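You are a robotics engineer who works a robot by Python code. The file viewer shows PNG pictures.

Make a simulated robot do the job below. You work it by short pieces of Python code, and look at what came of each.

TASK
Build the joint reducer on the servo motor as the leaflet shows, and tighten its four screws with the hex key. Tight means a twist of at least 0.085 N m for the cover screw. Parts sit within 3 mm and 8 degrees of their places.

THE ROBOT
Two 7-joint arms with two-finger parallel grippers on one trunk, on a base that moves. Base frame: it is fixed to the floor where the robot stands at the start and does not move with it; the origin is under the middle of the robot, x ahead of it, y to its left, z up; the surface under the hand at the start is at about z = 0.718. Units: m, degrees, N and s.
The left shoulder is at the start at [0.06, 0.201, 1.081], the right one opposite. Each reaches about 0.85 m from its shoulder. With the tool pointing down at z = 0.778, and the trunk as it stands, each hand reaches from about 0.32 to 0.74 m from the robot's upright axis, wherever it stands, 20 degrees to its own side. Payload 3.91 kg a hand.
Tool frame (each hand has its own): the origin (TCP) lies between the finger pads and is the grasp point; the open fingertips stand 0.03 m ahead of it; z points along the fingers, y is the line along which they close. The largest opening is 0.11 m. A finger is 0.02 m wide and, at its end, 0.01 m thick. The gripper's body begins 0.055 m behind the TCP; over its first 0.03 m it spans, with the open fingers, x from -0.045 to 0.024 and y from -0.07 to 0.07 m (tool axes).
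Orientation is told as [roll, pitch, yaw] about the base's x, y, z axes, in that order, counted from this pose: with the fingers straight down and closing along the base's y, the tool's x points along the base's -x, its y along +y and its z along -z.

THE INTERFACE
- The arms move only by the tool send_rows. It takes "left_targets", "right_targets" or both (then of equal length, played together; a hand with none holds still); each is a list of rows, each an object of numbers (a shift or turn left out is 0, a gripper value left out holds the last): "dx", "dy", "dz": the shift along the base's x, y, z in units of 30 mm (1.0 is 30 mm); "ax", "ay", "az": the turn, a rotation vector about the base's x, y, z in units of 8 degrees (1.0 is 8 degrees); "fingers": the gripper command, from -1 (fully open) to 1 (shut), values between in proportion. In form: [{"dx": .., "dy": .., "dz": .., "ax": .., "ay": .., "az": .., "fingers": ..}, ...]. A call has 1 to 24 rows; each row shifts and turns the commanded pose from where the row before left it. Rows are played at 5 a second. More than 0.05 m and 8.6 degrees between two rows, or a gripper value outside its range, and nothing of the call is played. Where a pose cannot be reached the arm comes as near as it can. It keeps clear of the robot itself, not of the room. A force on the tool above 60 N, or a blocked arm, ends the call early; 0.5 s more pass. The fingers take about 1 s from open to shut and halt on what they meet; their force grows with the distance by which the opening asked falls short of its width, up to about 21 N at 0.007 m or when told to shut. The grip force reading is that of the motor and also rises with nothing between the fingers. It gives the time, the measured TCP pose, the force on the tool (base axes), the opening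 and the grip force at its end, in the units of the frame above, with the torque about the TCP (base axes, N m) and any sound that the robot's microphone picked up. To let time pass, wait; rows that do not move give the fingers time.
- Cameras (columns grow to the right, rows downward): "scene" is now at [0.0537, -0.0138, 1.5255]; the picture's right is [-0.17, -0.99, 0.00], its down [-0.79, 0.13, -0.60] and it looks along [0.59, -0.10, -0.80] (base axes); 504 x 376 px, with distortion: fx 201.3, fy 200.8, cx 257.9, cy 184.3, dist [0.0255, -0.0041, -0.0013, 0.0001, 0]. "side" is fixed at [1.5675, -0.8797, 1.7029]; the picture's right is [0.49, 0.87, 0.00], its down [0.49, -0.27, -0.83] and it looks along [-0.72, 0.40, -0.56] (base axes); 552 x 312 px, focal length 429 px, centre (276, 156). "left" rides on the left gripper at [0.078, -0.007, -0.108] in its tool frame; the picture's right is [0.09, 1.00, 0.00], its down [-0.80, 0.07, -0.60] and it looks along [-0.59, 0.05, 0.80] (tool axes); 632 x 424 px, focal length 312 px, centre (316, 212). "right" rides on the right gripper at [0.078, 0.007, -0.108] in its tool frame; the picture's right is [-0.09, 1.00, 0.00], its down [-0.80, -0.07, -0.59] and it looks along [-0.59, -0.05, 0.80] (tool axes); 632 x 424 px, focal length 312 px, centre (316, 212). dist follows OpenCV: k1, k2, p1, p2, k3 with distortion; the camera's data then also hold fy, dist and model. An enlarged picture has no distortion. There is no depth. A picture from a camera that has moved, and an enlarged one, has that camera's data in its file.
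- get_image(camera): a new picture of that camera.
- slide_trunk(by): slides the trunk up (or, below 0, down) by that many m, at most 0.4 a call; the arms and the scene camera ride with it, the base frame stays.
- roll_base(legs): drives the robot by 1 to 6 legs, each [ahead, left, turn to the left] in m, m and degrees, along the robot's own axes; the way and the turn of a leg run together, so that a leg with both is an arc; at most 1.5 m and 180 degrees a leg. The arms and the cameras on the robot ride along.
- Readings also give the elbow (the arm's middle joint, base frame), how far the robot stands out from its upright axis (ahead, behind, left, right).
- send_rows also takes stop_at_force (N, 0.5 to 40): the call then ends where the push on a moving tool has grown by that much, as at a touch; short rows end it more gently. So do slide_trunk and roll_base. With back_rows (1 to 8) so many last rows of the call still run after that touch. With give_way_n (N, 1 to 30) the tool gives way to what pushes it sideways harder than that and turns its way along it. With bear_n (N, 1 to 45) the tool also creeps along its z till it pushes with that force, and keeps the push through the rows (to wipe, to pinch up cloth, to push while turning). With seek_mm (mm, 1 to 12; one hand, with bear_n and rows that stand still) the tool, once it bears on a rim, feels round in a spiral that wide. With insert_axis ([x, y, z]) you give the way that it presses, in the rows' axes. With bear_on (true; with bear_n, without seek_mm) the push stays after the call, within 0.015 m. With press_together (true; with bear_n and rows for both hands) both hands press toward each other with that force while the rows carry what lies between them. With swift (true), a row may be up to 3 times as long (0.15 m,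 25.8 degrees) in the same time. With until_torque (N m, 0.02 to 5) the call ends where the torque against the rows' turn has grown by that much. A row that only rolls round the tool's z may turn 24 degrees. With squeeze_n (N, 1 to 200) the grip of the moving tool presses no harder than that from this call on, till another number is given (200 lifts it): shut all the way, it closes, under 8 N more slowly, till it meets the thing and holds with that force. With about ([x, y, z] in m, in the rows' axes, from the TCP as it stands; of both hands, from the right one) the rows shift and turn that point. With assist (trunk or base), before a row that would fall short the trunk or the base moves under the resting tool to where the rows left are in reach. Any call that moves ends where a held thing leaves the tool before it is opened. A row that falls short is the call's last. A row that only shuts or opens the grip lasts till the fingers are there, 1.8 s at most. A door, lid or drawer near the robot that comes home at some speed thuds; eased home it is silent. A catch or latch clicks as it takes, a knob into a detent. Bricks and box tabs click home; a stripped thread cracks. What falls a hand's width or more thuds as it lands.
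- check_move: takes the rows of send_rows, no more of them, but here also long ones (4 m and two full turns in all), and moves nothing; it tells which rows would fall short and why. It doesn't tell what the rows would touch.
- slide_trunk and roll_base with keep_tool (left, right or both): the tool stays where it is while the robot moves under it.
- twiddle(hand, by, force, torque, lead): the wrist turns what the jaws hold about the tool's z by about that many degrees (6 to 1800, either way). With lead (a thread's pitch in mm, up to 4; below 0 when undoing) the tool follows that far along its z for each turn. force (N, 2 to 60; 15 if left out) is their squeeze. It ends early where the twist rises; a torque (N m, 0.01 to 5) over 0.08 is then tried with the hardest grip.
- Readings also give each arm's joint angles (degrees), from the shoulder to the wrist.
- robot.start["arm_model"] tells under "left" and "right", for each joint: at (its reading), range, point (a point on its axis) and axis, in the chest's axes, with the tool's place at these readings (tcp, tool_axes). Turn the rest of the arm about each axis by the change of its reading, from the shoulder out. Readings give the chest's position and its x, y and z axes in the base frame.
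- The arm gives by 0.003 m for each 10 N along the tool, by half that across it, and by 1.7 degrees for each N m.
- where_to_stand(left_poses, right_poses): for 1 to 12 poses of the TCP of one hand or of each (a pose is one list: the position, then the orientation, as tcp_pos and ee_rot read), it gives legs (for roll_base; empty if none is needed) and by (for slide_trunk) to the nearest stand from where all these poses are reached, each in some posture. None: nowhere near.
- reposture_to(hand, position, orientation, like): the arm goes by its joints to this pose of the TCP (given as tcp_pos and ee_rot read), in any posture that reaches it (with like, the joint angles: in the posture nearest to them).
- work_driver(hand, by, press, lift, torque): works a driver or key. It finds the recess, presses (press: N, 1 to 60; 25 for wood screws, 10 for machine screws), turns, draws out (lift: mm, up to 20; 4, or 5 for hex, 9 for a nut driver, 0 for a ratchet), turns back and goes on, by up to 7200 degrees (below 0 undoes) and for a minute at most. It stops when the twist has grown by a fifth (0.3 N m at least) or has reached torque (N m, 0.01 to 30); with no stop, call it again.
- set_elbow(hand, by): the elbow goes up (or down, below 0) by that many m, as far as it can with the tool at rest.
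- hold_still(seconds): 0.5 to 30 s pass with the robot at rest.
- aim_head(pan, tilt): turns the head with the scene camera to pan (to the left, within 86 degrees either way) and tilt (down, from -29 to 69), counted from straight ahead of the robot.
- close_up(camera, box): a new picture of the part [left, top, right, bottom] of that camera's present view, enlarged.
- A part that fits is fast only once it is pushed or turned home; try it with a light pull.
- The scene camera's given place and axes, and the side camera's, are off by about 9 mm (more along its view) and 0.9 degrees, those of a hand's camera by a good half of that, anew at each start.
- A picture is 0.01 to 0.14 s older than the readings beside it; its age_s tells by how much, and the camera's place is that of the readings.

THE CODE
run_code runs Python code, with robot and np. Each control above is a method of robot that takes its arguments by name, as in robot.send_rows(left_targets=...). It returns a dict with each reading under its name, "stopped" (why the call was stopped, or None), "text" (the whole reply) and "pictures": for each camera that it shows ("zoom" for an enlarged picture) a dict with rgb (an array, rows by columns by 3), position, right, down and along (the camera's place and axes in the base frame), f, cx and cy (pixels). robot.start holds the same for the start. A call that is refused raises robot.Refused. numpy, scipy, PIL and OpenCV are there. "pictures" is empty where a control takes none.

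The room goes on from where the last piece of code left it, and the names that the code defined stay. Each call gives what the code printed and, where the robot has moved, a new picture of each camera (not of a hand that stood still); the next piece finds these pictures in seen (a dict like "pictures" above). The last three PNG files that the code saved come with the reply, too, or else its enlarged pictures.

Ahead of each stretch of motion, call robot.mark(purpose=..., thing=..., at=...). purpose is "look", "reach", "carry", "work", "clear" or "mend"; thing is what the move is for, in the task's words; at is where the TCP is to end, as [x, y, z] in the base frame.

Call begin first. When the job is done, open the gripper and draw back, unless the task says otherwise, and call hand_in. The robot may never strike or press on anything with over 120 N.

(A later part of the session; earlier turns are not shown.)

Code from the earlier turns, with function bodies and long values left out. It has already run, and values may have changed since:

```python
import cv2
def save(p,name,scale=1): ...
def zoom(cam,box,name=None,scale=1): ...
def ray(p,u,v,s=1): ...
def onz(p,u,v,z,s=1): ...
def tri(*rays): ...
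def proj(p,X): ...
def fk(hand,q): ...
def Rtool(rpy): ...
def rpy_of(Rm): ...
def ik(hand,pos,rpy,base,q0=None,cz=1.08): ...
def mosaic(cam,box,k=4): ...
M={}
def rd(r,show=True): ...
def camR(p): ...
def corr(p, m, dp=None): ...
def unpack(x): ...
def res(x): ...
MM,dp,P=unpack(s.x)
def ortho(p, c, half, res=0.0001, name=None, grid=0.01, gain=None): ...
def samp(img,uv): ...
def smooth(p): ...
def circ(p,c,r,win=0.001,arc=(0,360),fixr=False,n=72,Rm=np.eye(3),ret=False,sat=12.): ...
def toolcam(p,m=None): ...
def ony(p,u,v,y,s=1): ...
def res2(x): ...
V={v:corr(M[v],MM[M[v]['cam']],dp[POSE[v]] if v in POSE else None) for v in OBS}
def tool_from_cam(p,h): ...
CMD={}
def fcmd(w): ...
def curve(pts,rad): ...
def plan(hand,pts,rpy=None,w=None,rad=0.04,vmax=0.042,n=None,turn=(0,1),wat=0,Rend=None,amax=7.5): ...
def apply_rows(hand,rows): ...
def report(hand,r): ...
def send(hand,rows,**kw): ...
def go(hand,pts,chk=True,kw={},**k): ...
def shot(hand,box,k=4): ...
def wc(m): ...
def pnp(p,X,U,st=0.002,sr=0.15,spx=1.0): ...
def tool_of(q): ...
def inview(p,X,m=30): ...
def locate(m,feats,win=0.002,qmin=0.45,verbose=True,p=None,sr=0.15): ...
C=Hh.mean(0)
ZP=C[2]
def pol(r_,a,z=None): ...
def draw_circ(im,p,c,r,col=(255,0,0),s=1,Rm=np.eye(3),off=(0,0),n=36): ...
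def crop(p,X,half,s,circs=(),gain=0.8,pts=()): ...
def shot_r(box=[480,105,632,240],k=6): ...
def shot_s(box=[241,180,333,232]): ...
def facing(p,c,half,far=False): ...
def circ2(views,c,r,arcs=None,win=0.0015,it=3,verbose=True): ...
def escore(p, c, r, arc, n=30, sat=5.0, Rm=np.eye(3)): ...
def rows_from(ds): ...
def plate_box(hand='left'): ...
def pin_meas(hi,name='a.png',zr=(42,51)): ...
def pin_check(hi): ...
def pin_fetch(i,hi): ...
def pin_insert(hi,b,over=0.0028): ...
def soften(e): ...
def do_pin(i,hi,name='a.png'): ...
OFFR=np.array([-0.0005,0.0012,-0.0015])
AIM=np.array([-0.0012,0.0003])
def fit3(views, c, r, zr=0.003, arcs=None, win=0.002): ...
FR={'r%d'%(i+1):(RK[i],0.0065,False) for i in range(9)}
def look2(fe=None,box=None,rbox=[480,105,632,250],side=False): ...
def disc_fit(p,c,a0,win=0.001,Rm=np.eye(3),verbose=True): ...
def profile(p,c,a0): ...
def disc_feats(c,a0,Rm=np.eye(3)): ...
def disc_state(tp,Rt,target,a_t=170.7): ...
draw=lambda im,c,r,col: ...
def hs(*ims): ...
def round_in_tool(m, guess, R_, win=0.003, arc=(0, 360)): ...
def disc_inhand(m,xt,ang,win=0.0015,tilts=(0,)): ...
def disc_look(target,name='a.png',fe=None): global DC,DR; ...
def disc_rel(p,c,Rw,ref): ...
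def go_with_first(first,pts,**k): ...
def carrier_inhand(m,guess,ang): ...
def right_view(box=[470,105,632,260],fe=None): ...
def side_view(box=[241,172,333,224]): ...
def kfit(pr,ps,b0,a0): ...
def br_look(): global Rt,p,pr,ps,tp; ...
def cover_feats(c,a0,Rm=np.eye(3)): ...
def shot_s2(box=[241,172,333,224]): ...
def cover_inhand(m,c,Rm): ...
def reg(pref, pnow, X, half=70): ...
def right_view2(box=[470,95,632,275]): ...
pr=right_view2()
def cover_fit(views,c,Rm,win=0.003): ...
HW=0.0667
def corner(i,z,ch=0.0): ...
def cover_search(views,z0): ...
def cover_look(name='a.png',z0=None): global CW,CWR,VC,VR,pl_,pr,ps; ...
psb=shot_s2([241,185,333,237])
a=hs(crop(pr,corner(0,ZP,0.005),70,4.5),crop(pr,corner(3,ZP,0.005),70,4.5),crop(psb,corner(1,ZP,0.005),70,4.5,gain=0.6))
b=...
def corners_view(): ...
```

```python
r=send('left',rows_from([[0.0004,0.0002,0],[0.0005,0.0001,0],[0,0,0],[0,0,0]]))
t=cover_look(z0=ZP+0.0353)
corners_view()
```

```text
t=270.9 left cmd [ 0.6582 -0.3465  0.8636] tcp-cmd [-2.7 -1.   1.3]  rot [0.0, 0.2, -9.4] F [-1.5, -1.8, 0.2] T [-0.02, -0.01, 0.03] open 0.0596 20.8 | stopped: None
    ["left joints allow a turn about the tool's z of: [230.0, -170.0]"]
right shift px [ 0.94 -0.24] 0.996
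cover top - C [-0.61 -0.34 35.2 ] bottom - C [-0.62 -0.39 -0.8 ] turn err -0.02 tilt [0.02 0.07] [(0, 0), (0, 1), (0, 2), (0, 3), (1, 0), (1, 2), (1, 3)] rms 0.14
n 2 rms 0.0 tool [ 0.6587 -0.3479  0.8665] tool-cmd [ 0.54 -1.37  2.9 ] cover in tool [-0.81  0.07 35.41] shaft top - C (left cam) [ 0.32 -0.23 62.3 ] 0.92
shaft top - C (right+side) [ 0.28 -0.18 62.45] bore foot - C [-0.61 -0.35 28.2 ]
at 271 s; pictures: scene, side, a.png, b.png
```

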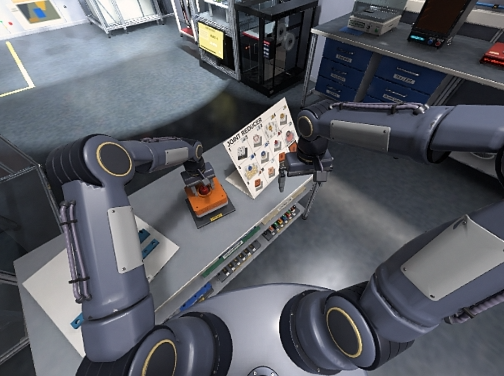

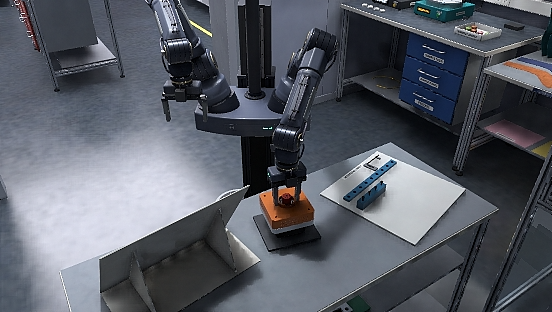

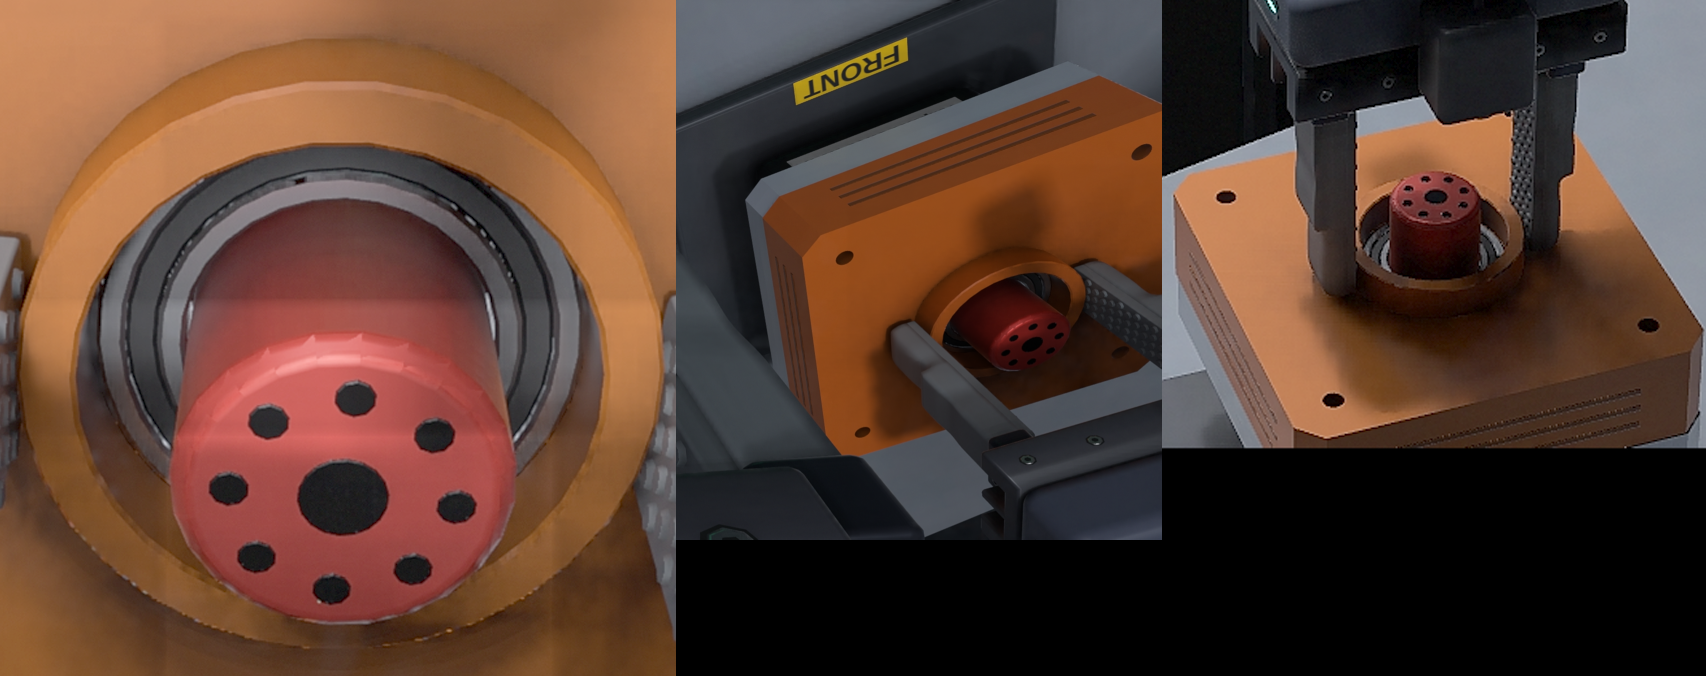

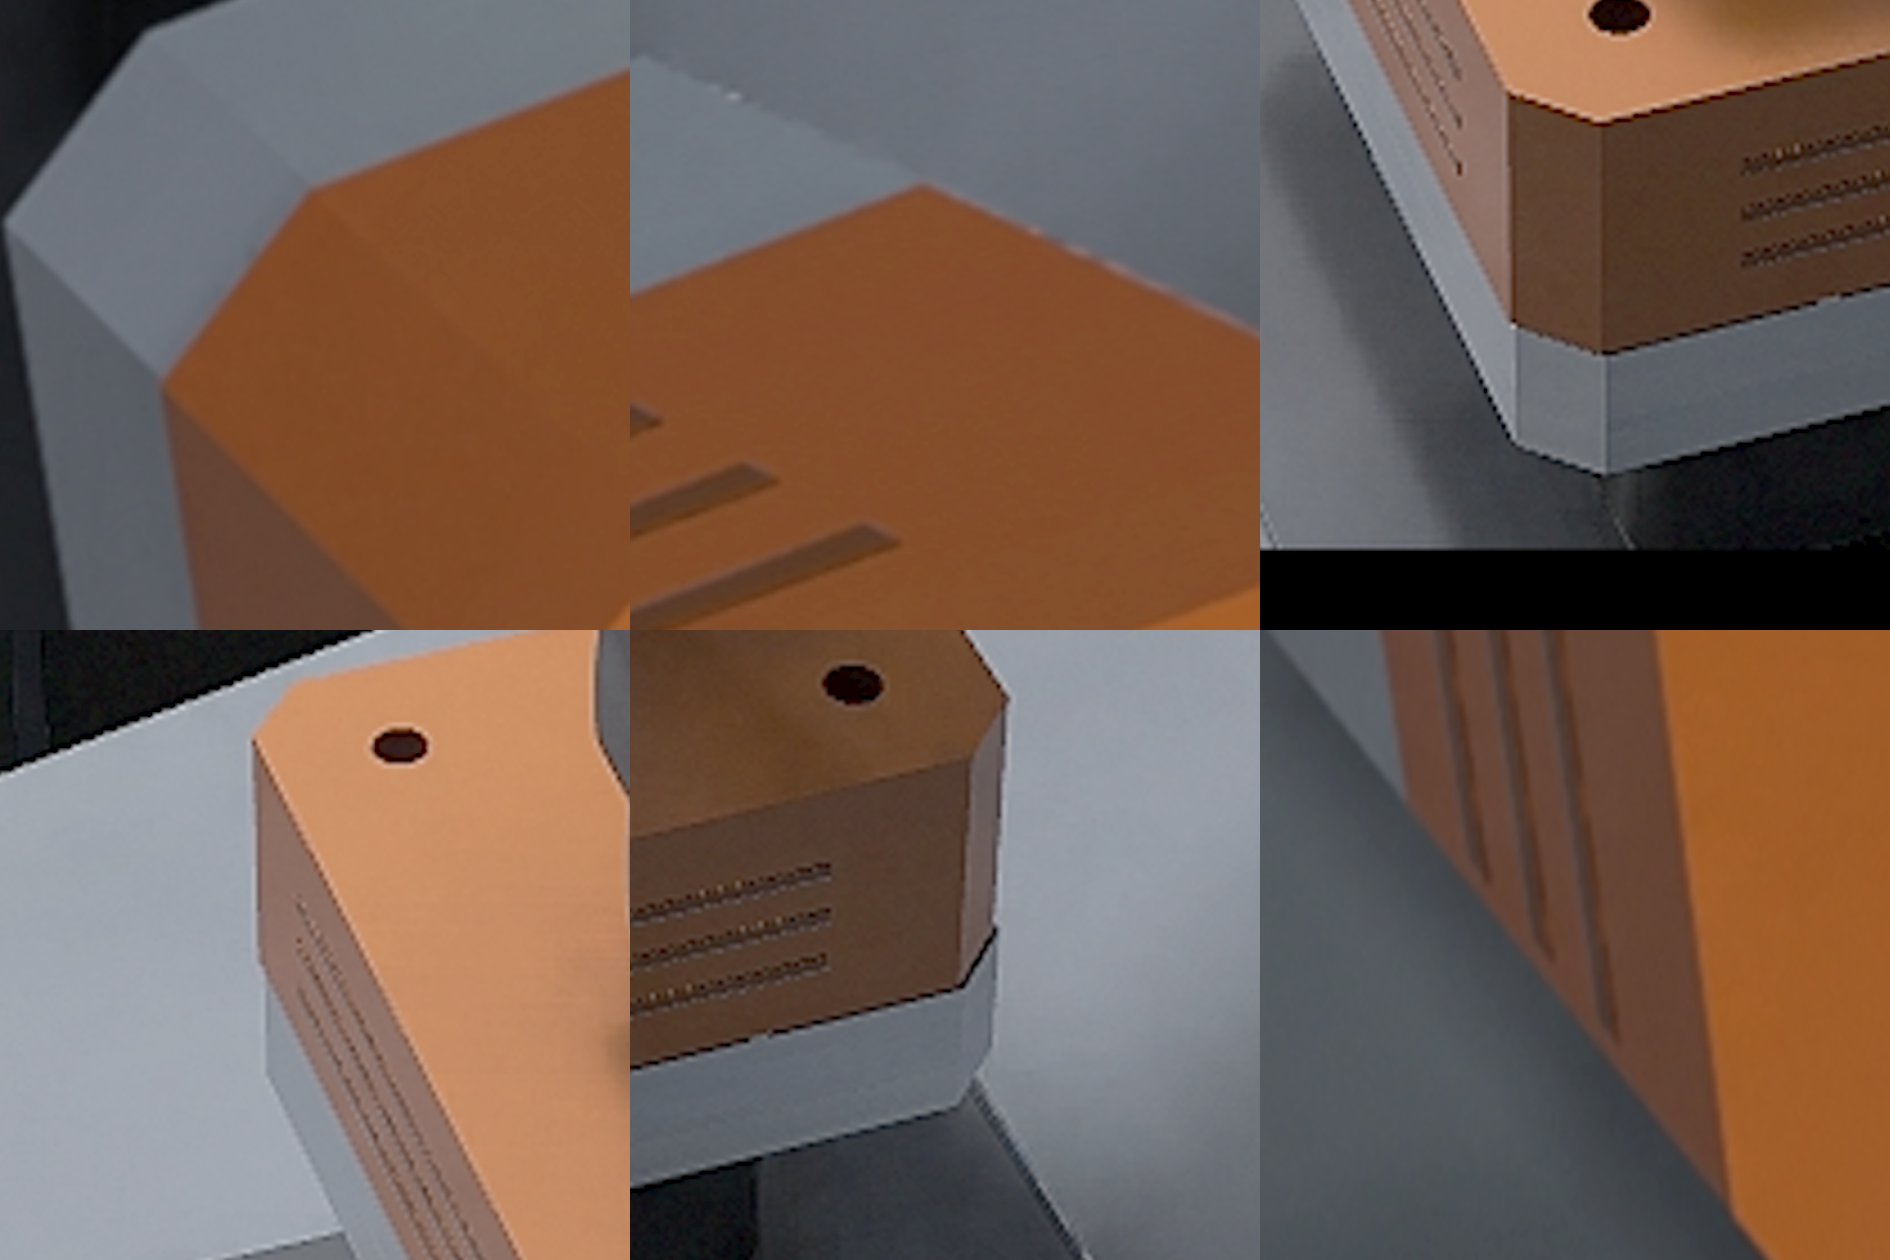

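```python
r=send('left',rows_from([[0.0003,0.0001,0],[0.0003,0.0,0],[0,0,0],[0,0,0]]))
t=cover_look(z0=ZP+0.0353)
corners_view()
```

```text
t=271.8 left cmd [ 0.6588 -0.3464  0.8636] tcp-cmd [-3.1 -0.9  1.3]  rot [0.0, 0.3, -9.5] F [-1.2, -1.8, -3.4] T [-0.02, 0.04, -0.06] open 0.0596 21.3 | stopped: None
    ["left joints allow a turn about the tool's z of: [230.0, -170.0]"]
right shift px [ 0.85 -0.18] 0.994
cover top - C [-0.5  -0.17 35.19] bottom - C [-0.51 -0.21 -0.81] turn err -0.05 tilt [0.02 0.07] [(0, 0), (0, 1), (0, 2), (0, 3), (1, 0), (1, 2), (1, 3)] rms 0.14
n 2 rms 0.0 tool [ 0.6589 -0.3477  0.8665] tool-cmd [ 0.07 -1.31  2.92] cover in tool [-0.82  0.07 35.44] shaft top - C (left cam) [ 0.33 -0.26 62.3 ] 0.92
shaft top - C (right+side) [ 0.22 -0.19 62.38] bore foot - C [-0.5  -0.18 28.19]
at 272 s; pictures: scene, side, a.png, b.png
```

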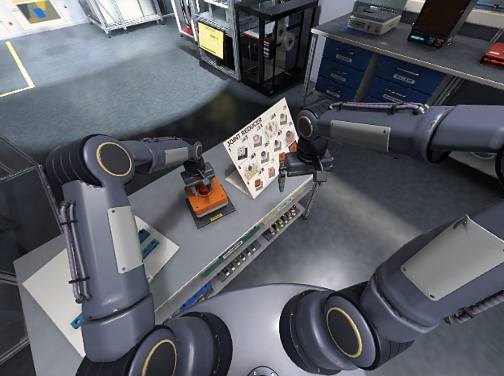

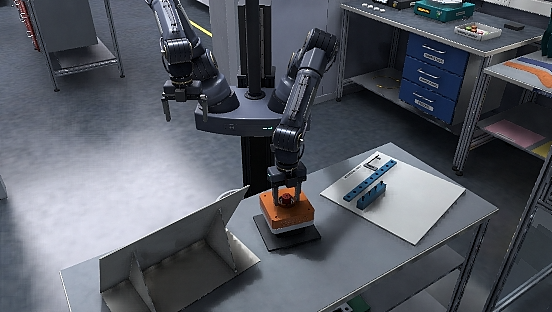

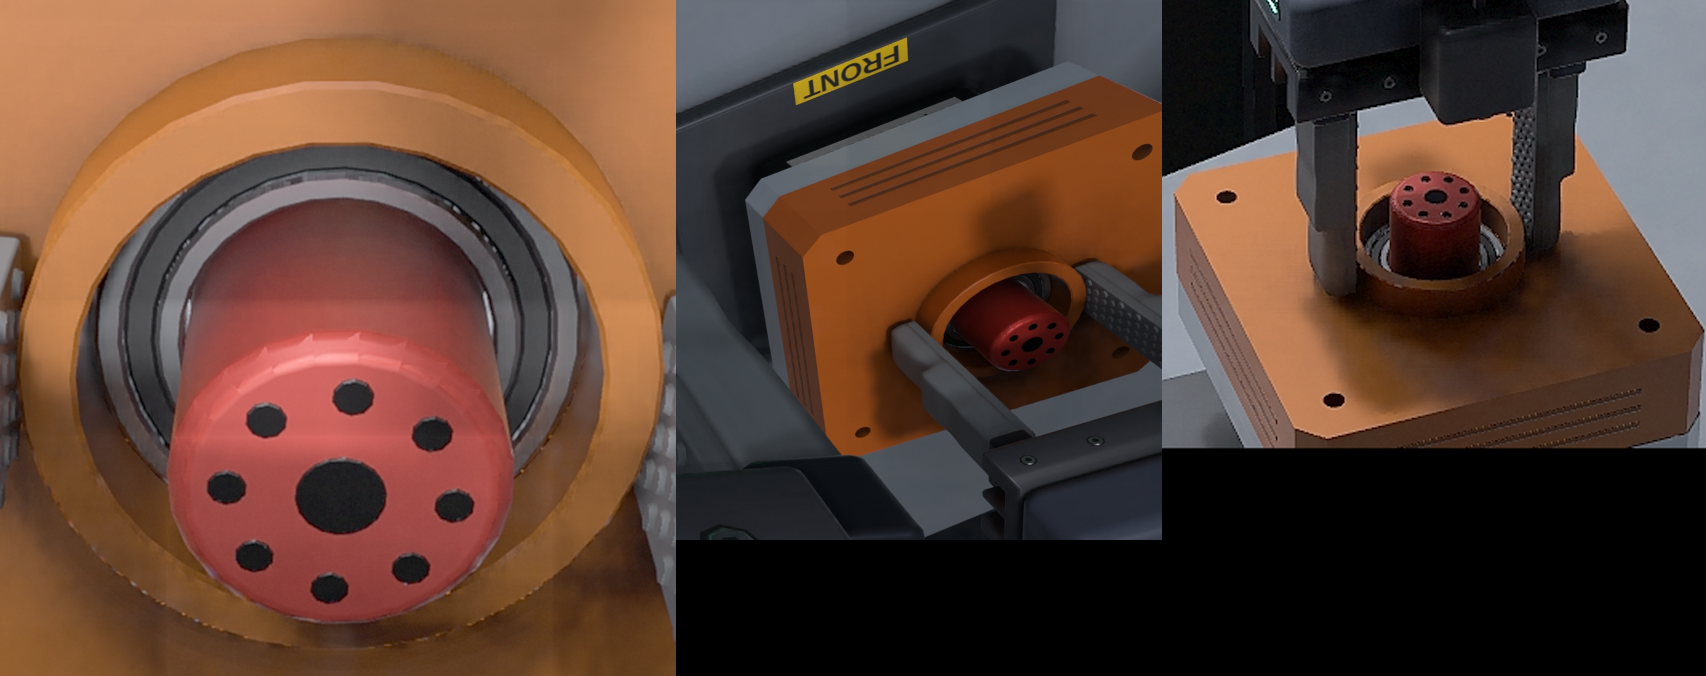

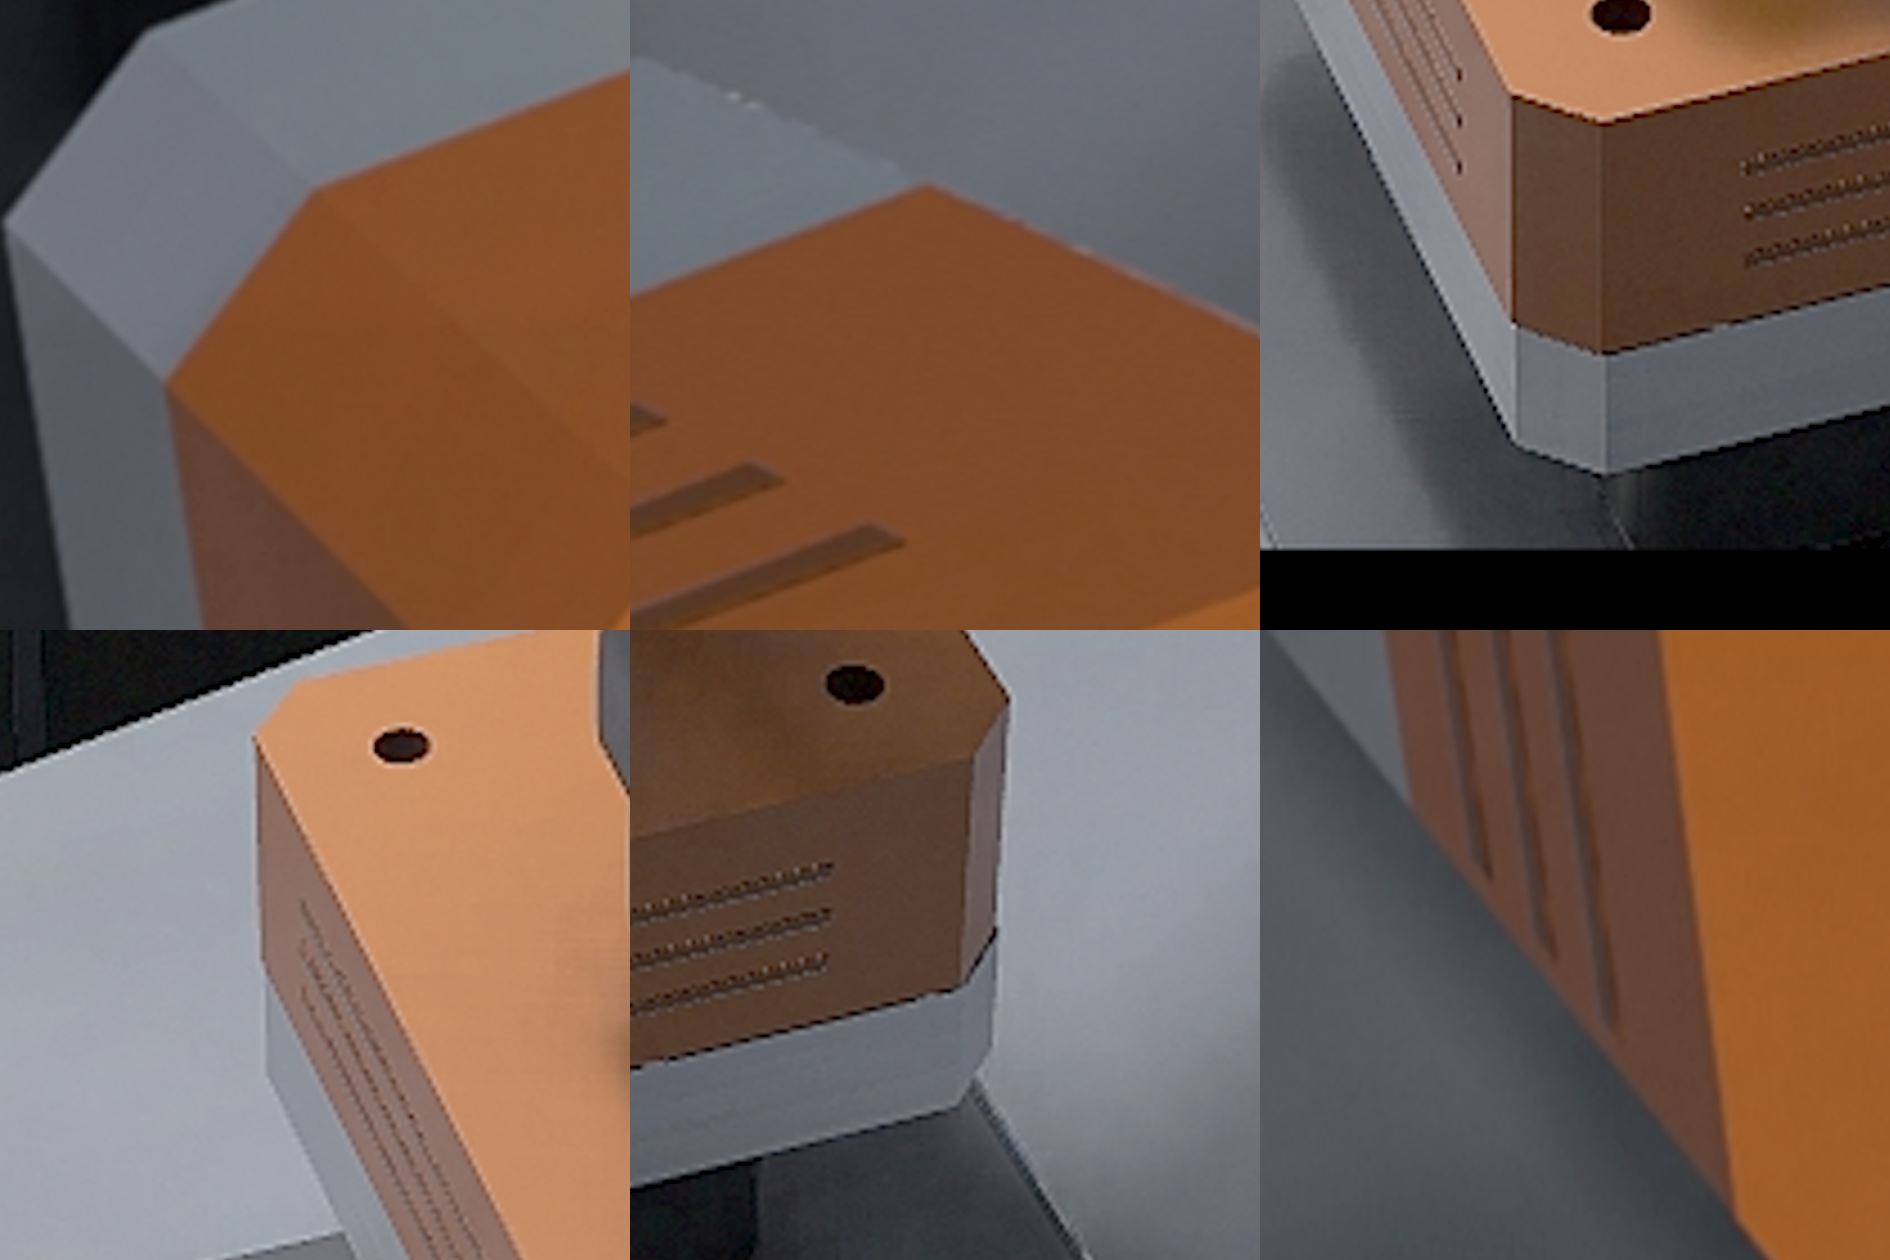

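```python
print(list(V.keys()))
from scipy.ndimage import map_coordinates
def sample(p,X):
    u=np.array([proj(p,x) for x in X.reshape(-1,3)]); im=p['rgb'].astype(float)
    return np.stack([map_coordinates(im[...,k],[u[:,1],u[:,0]],order=1) for k in range(3)],1).reshape(X.shape[:-1]+(3,))
def side_profile(p,a,z=ZP,t0=-0.04,t1=0.04):
    n=pol(1,a,ZP)-C; n[2]=0; tt=np.array([-n[1],n[0],0])
    d=np.arange(-0.003,0.00301,0.0001); T=np.linspace(t0,t1,41)
    X=np.r_[C[:2],z]+(HW+d)[:,None,None]*n+T[None,:,None]*tt
    return d,sample(p,X).mean(1),n
def edge_at(d,v):
    g=np.abs(np.gradient(v)); k=g.argmax(); s=slice(max(0,k-5),k+6); w=(g[s]-0.3*g.max()).clip(0); return (d[s]*w).sum()/w.sum(),g.max()
print('HW',HW)
psb=shot_s2([241,185,333,237])
for a,t0,t1 in[(0,-0.04,0.04),(90,-0.04,0.0),(90,0,0.04)]:
    d,v,n=side_profile(pr,a,t0=t0,t1=t1); d0,v0,_=side_profile(V['R1'],a,t0=t0,t1=t1)
    print('right',a,n.round(2),'cover edge',np.round(np.array(edge_at(d,v[:,0]-v[:,2]))*[1000,1],2),'plate edge',np.round(np.array(edge_at(d0,v0.mean(1)))*[1000,1],2))
for a in[90,180]:
    d,v,n=side_profile(psb,a); print('side',a,n.round(2),'cover edge',np.round(np.array(edge_at(d,v[:,0]-v[:,2]))*[1000,1],2))
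    for k in V:
        if k.startswith('SD') or k.startswith('S'):
            try:
                if inview(V[k],C):
                    d0,v0,_=side_profile(V[k],a); print('    ',k,np.round(np.array(edge_at(d0,v0.mean(1)))*[1000,1],2))
            except Exception as e: pass
save(hs(crop(V['R1'],corner(0,ZP,0.005),70,4.5),crop(pr,corner(0,ZP,0.005),70,4.5)),'a.png')
```

```text
['L1', 'R1', 'R0', 'SD0', 'L0', 'L1b', 'Lyc', 'Lyc2']
HW 0.0667
right 0 [-0.99  0.16  0.  ] cover edge [-1.63  5.06] plate edge [2.95 0.07]
right 90 [-0.16 -0.99  0.  ] cover edge [0.61 3.57] plate edge [2.97 0.22]
right 90 [-0.16 -0.99  0.  ] cover edge [-2.09  3.7 ] plate edge [-1.32  0.09]
side 90 [-0.16 -0.99  0.  ] cover edge [2.93 1.07]
     SD0 [2.8  1.71]
side 180 [ 0.99 -0.16  0.  ] cover edge [2.8  1.97]
     SD0 [2.64 2.25]
at 272 s; pictures: a.png
```

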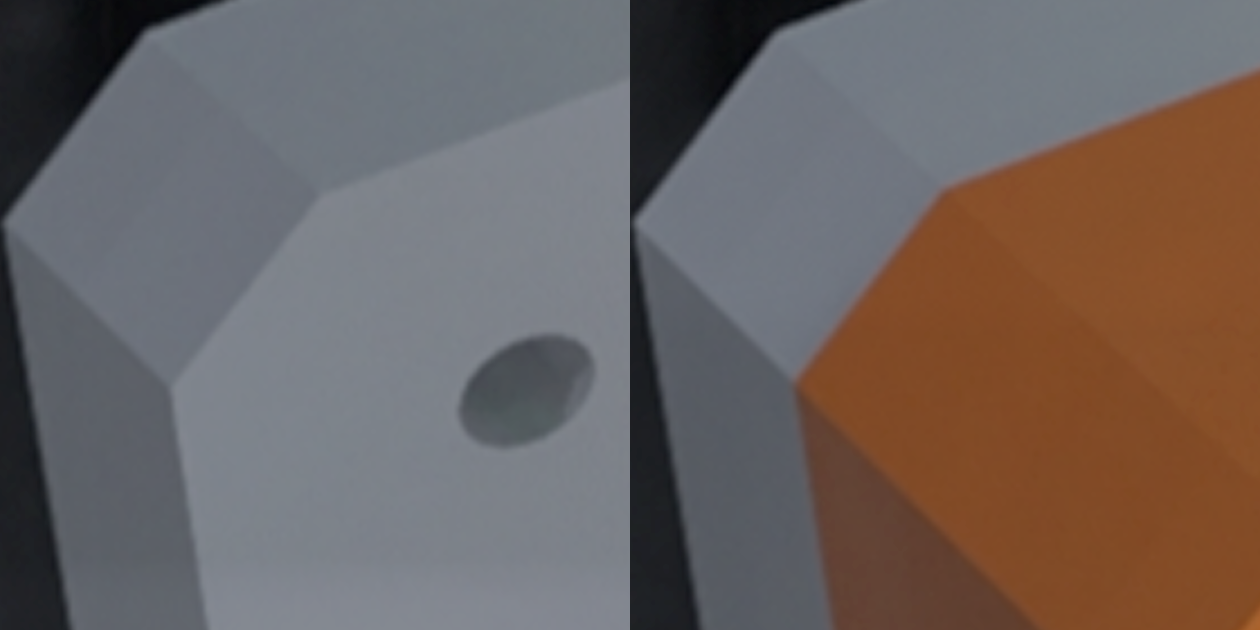

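```python
r=send('left',rows_from([[0.0003,-0.0001,0],[0.0002,-0.0001,0],[0,0,0],[0,0,0]]))
t=cover_look(z0=ZP+0.0353)
save(hs(crop(V['R1'],corner(0,ZP,0.005),70,4.5),crop(pr,corner(0,ZP,0.005),70,4.5)),'a.png')
```

```text
t=272.7 left cmd [ 0.6593 -0.3466  0.8636] tcp-cmd [-2.   0.9  1.6]  rot [0.0, 0.3, -9.5] F [-2.4, -0.8, -0.4] T [0.1, 0.01, 0.01] open 0.0596 20.5 | stopped: None
    ["left joints allow a turn about the tool's z of: [230.0, -170.0]"]
right shift px [0.24 0.1 ] 0.993
cover top - C [-0.18 -0.02 35.12] bottom - C [-0.2  -0.07 -0.88] turn err -0.06 tilt [0.03 0.08] [(0, 0), (0, 1), (0, 2), (0, 3), (1, 0), (1, 2), (1, 3)] rms 0.09
n 2 rms 0.13 tool [ 0.6592 -0.3475  0.8665] tool-cmd [-0.04 -0.94  2.86] cover in tool [-0.82  0.05 35.44] shaft top - C (left cam) [ 0.24 -0.26 62.3 ] 0.9
shaft top - C (right+side) [ 0.17 -0.19 62.33] bore foot - C [-0.19 -0.03 28.12]
at 273 s; pictures: scene, side, a.png
```

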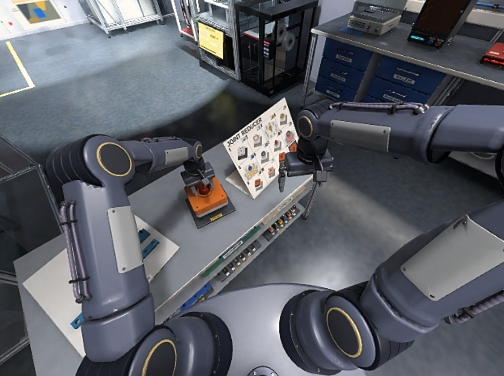

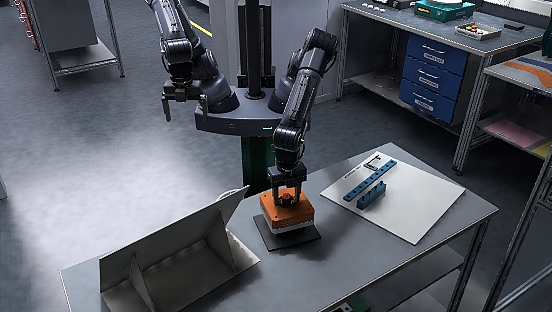

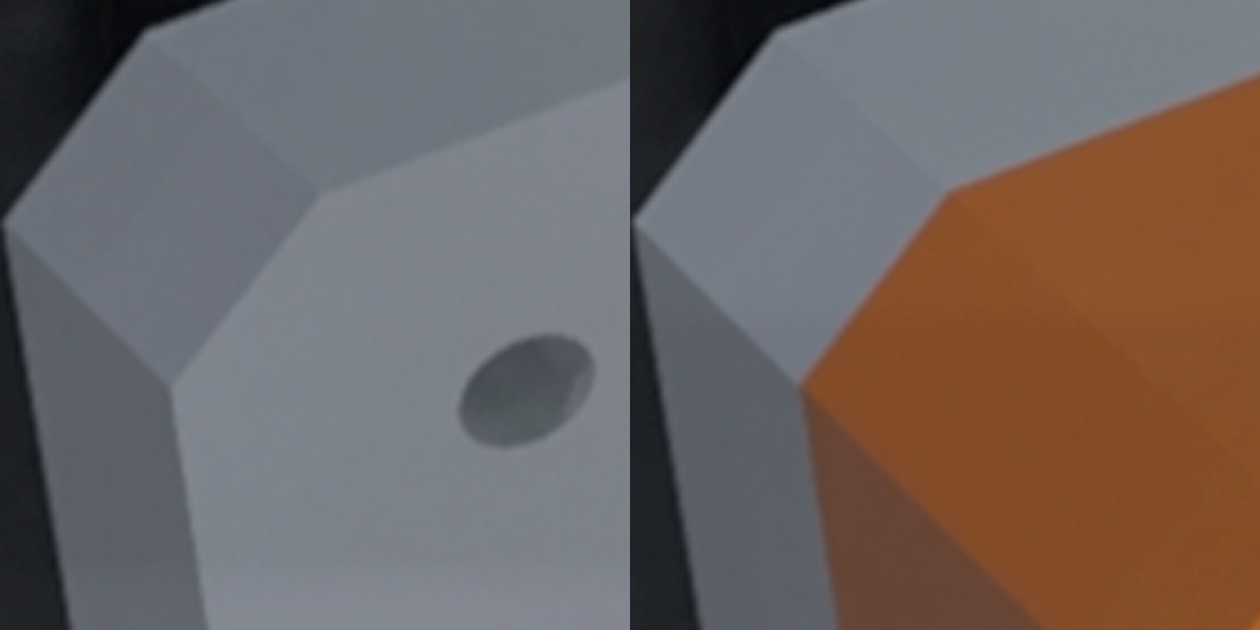

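```python
import types
fs=[k for k,v in globals().items() if isinstance(v,types.FunctionType)]
print(fs)
print(FR.keys(), {k:np.round(v,4) for k,v in P.items() if k.startswith('k')})
pk=shot_s2([335,145,427,215]); save(cv2.resize((255*(pk['rgb']/255.)**0.8).astype(np.uint8),None,fx=2,fy=2,interpolation=cv2.INTER_CUBIC),'a.png')
```

```text
['save', 'zoom', 'least_squares', 'ray', 'onz', 'tri', 'proj', 'fk', 'Rtool', 'rpy_of', 'ik', 'mosaic', 'rd', 'camR', 'corr', 'unpack', 'res', 'minimize', 'ortho', 'samp', 'smooth', 'circ', 'toolcam', 'ony', 'res2', 'tool_from_cam', 'fcmd', 'curve', 'plan', 'apply_rows', 'report', 'send', 'go', 'shot', 'wc', 'pnp', 'tool_of', 'inview', 'locate', 'pol', 'draw_circ', 'crop', 'shot_r', 'shot_s', 'facing', 'circ2', 'pin_fetch', 'pin_meas', 'escore', 'rows_from', 'pin_insert', 'do_pin', 'plate_box', 'look2', 'pin_check', 'soften', 'fit3', 'disc_fit', 'profile', 'disc_feats', 'disc_inhand', 'disc_state', 'disc_look', 'draw', 'hs', 'round_in_tool', 'disc_rel', 'go_with_first', 'carrier_inhand', 'right_view', 'side_view', 'kfit', 'br_look', 'cover_feats', 'shot_s2', 'cover_inhand', 'reg', 'right_view2', 'cover_fit', 'cover_look', 'corner', 'cover_search', 'f', 'corners_view', 'map_coordinates', 'sample', 'side_profile', 'edge_at']
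dict_keys(['r1', 'r2', 'r3', 'r4', 'r5', 'r6', 'r7', 'r8', 'r9']) {'k1': array([ 0.7007, -0.0653,  0.7725]), 'k2': array([ 0.6883, -0.0274,  0.7725]), 'k3': array([0.6757, 0.011 , 0.7725]), 'k4': array([0.663 , 0.0495, 0.7725])}
at 273 s; pictures: a.png
```

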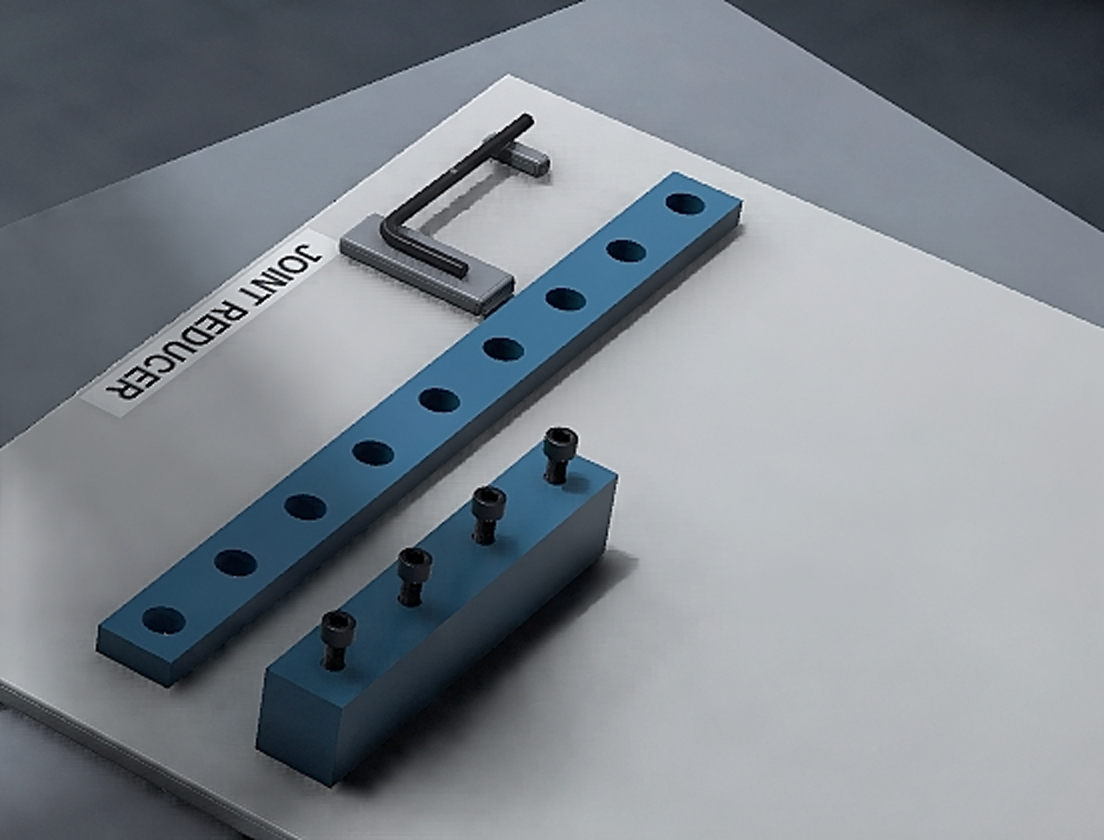

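```python
print('OFFR',OFFR,'AIM',AIM)
c0=CMD['left'][0].copy()
robot.mark(purpose='clear',thing='orange cover',at=[c0[0],c0[1],0.915])
r=send('left',[dict(fingers=fcmd(0.074))])
tgt=np.r_[P['k1'][:2],0.816]-OFFR
robot.mark(purpose='reach',thing='screw 1',at=[*P['k1'][:2],0.796])
rows=plan('left',[[c0[0]+0.0005,c0[1]-0.0005,0.925],[tgt[0],tgt[1],0.915],tgt],rad=[0.03,0.07,0],vmax=0.048,w=0.024,wat=0.4)
print(len(rows))
r=send('left',rows)
m=shot('left',[60,40,560,330],4); M['scr1']=m
p=wc(m); save(cv2.resize(p['rgb'],None,fx=0.8,fy=0.8),'a.png')
```

```text
OFFR [-0.0005  0.0012 -0.0015] AIM [-0.0012  0.0003]
t=274.4 left cmd [ 0.6593 -0.3466  0.8636] tcp-cmd [-2.1 -0.2  1.5]  rot [0.0, 0.4, -9.4] F [-0.3, 0.9, -0.3] T [-0.02, -0.03, -0.01] open 0.0738 0.1 | stopped: None
    ["left joints allow a turn about the tool's z of: [230.0, -170.0]"]
14
t=277.7 left cmd [ 0.7012 -0.0665  0.8175] tcp-cmd [-0.4  1.3 -1.8]  rot [0.1, 0.4, -9.5] F [-0.5, -0.4, 0.1] T [0.0, 0.01, -0.01] open 0.024 0.2 | stopped: None
    ["left joints allow a turn about the tool's z of: [210.0, -220.0]"]
at 278 s; pictures: scene, left, side, a.png
```

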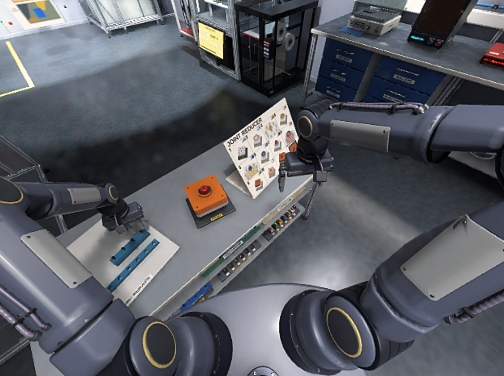

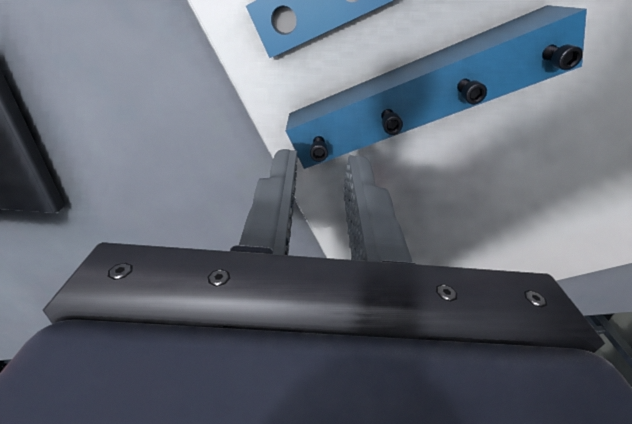

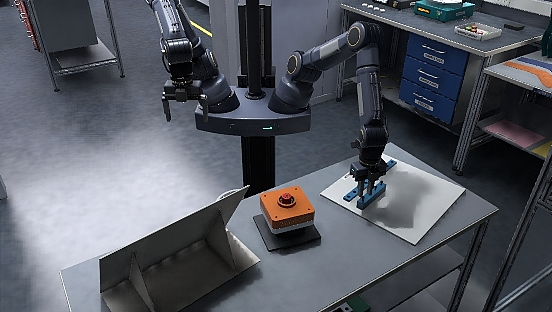

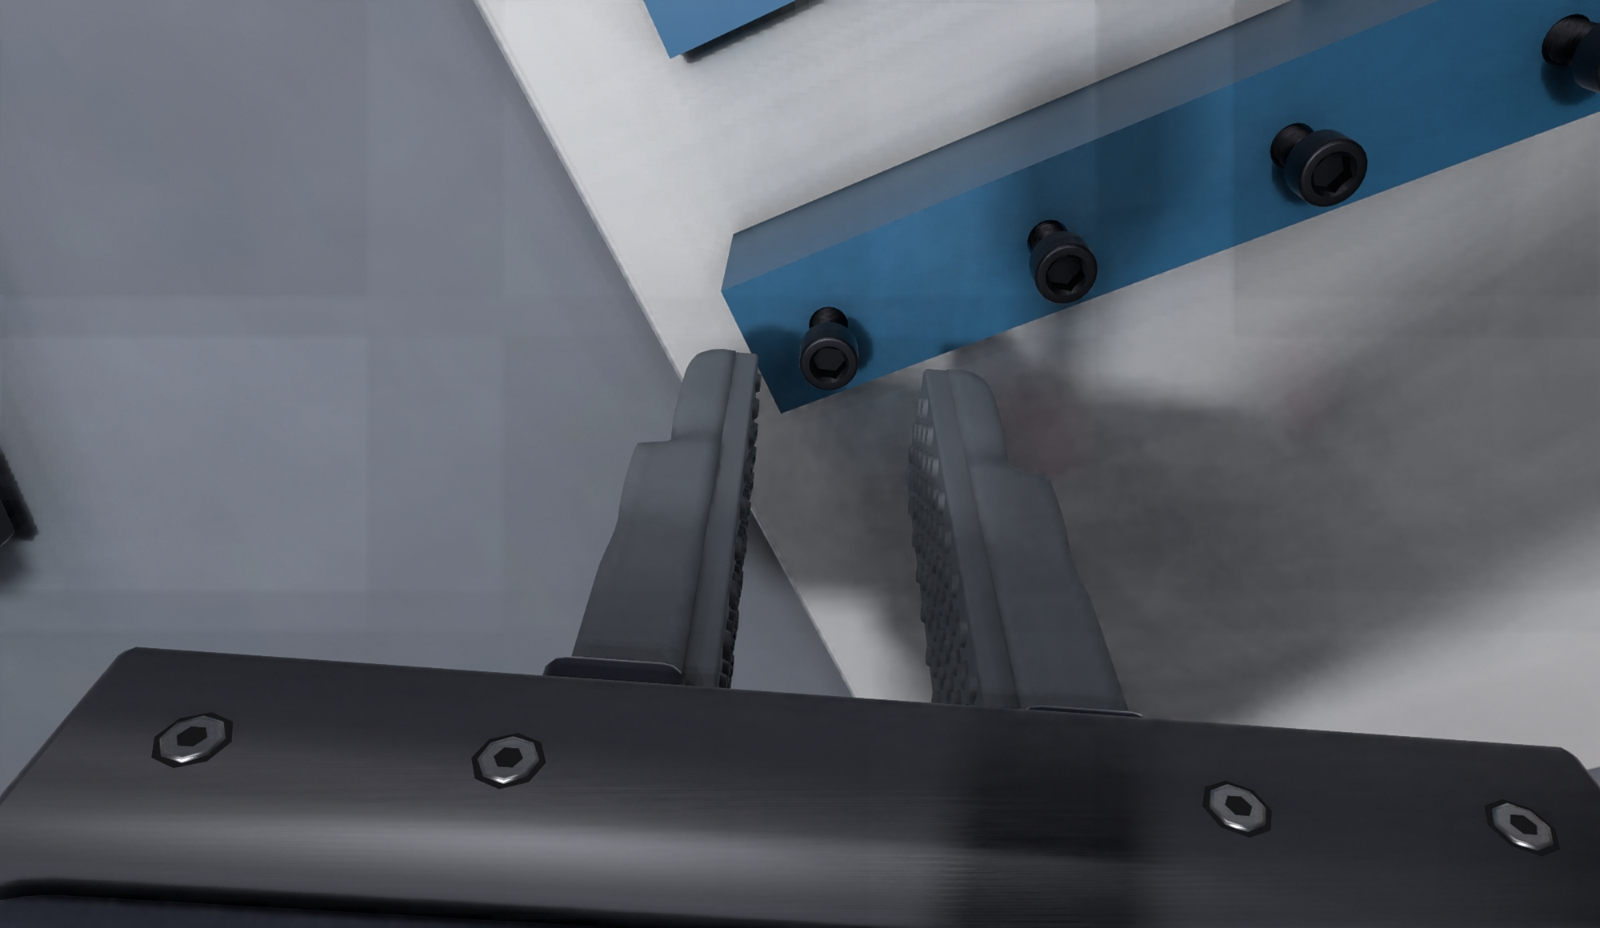

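```python
m=shot('left',[240,0,610,190],6); M['scr1']=m
p,tp,Rt=locate(m,FR,win=0.003)
for k in range(1,5):
    c0=P['k%d'%k]
    c,r_,q=circ(p,c0,0.005,win=0.003,arc=(-110,110),sat=5.)
    print(k,'head top',c.round(4),'r',round(r_*1000,2),round(q,2),'in tool',(Rt.T@(c-tp)*1000).round(2))
    P['kk%d'%k]=c
ims=[crop(p,P['kk%d'%k],110,2.2,[(P['kk%d'%k],0.005),(P['kk%d'%k]-[0,0,0.006],0.005,(0,255,0))],gain=0.55) for k in range(1,5)]
pr=right_view2(); ps=shot_s2([241,170,333,222])
CW,CWR=cover_fit([pr,ps],CW,CWR,win=0.001)
V['Rcov']=pr
save(hs(*ims),'a.png'); save(hs(crop(V['R1'],corner(0,ZP,0.005),70,4.5),crop(pr,corner(0,ZP,0.005),70,4.5),crop(ps,C+[0,0,0.03],170,1.6,gain=0.7)),'b.png')
```

```text
Traceback (most recent call last):
  File "code20", line 19, in locate
    p,x,e=pnp(p0,np.array(X),np.array(U),sr=sr)
          ~~~^^^^^^^^^^^^^^^^^^^^^^^^^^^^^^^^^^
  File "code20", line 6, in pnp
    s=least_squares(f,np.zeros(6),x_scale=0.001,loss='soft_l1'); return mk(s.x),s.x,(proj(mk(s.x),X)-U)
  File "code20", line 5, in <lambda>
    f=lambda x:np.r_[(proj(mk(x),X)-U).ravel()/spx,x[:3]/st,x[3:]/np.radians(sr)]
                      ~~~~^^^^^^^^^
  File "code4", line 23, in proj
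    X=np.asarray(X,float)-np.array(p['position'])
      ~~~~~~~~~~~~~~~~~~~^~~~~~~~~~~~~~~~~~~~~~~~
ValueError: operands could not be broadcast together with shapes (0,) (3,)
at 278 s; pictures: 1339_zoom.png, 1340_zoom.png, 1341_zoom.png
```

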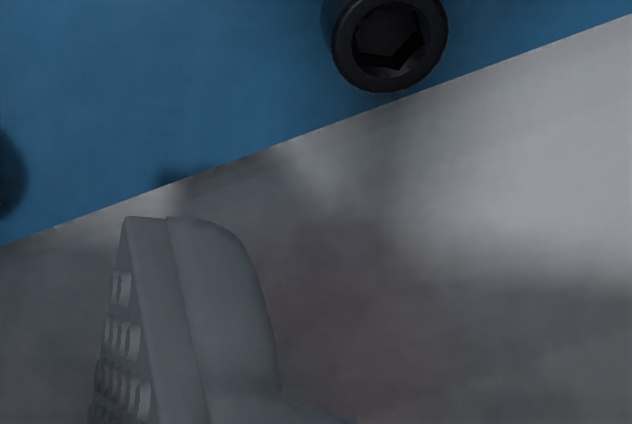

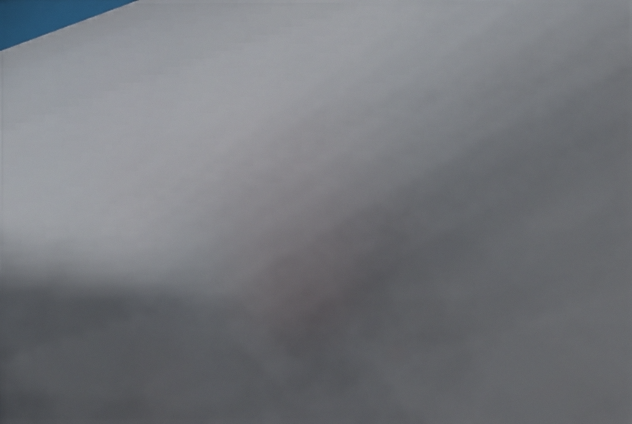

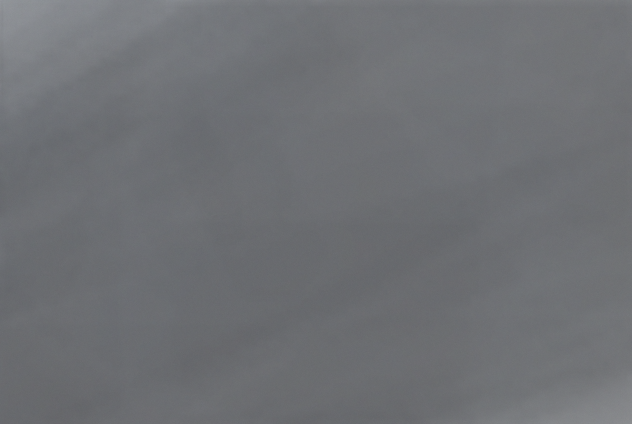

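```python
p=wc(m); tp,Rt=tool_of(p); print('tool',tp.round(4),rpy_of(Rt).round(2))
for k in range(1,5):
    c0=P['k%d'%k]
    c,r_,q=circ(p,c0,0.005,win=0.003,arc=(-110,110),sat=5.)
    print(k,'head top',c.round(4),'r',round(r_*1000,2),round(q,2),'in tool',(Rt.T@(c-tp)*1000).round(2))
    P['kk%d'%k]=c
print([np.linalg.norm(P['kk%d'%(k+1)]-P['kk%d'%k]).round(4) for k in(1,2,3)])
ims=[crop(p,P['kk%d'%k],110,2.2,[(P['kk%d'%k],0.005),(P['kk%d'%k]-[0,0,0.006],0.005,(0,255,0))],gain=0.55) for k in range(1,5)]
pr=right_view2(); ps=shot_s2([241,170,333,222])
CW,CWR=cover_fit([pr,ps],CW,CWR,win=0.001)
V['Rcov']=pr
save(hs(*ims),'a.png'); save(hs(crop(V['R1'],corner(0,ZP,0.005),70,4.5),crop(pr,corner(0,ZP,0.005),70,4.5),crop(ps,C+[0,0,0.03],170,1.6,gain=0.7)),'b.png')
```

```text
tool [ 0.7028 -0.0645  0.8158] [ 0.08  0.13 -9.61]
1 head top [ 0.7    -0.0653  0.7725] r 4.79 0.94 in tool [ 2.52 -1.24 43.32]
2 head top [ 0.6873 -0.0272  0.7725] r 4.85 1.0 in tool [21.35 34.13 43.41]
3 head top [0.6748 0.0108 0.7725] r 4.84 0.79 in tool [40.01 69.53 43.54]
4 head top [0.6623 0.0487 0.7725] r 4.91 0.78 in tool [ 58.73 104.8   43.64]
[np.float64(0.0401), np.float64(0.04), np.float64(0.0399)]
right shift px [-2.01  0.14] 0.993
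cover top - C [ 0.04  0.17 35.1 ] bottom - C [ 0.05  0.16 -0.9 ] turn err 0.01 tilt [-0.02  0.02] [(0, 0), (0, 1), (0, 2), (0, 3), (0, 4), (1, 0), (1, 1), (1, 2), (1, 3), (1, 4)] rms 0.3
at 278 s; pictures: a.png, b.png
```

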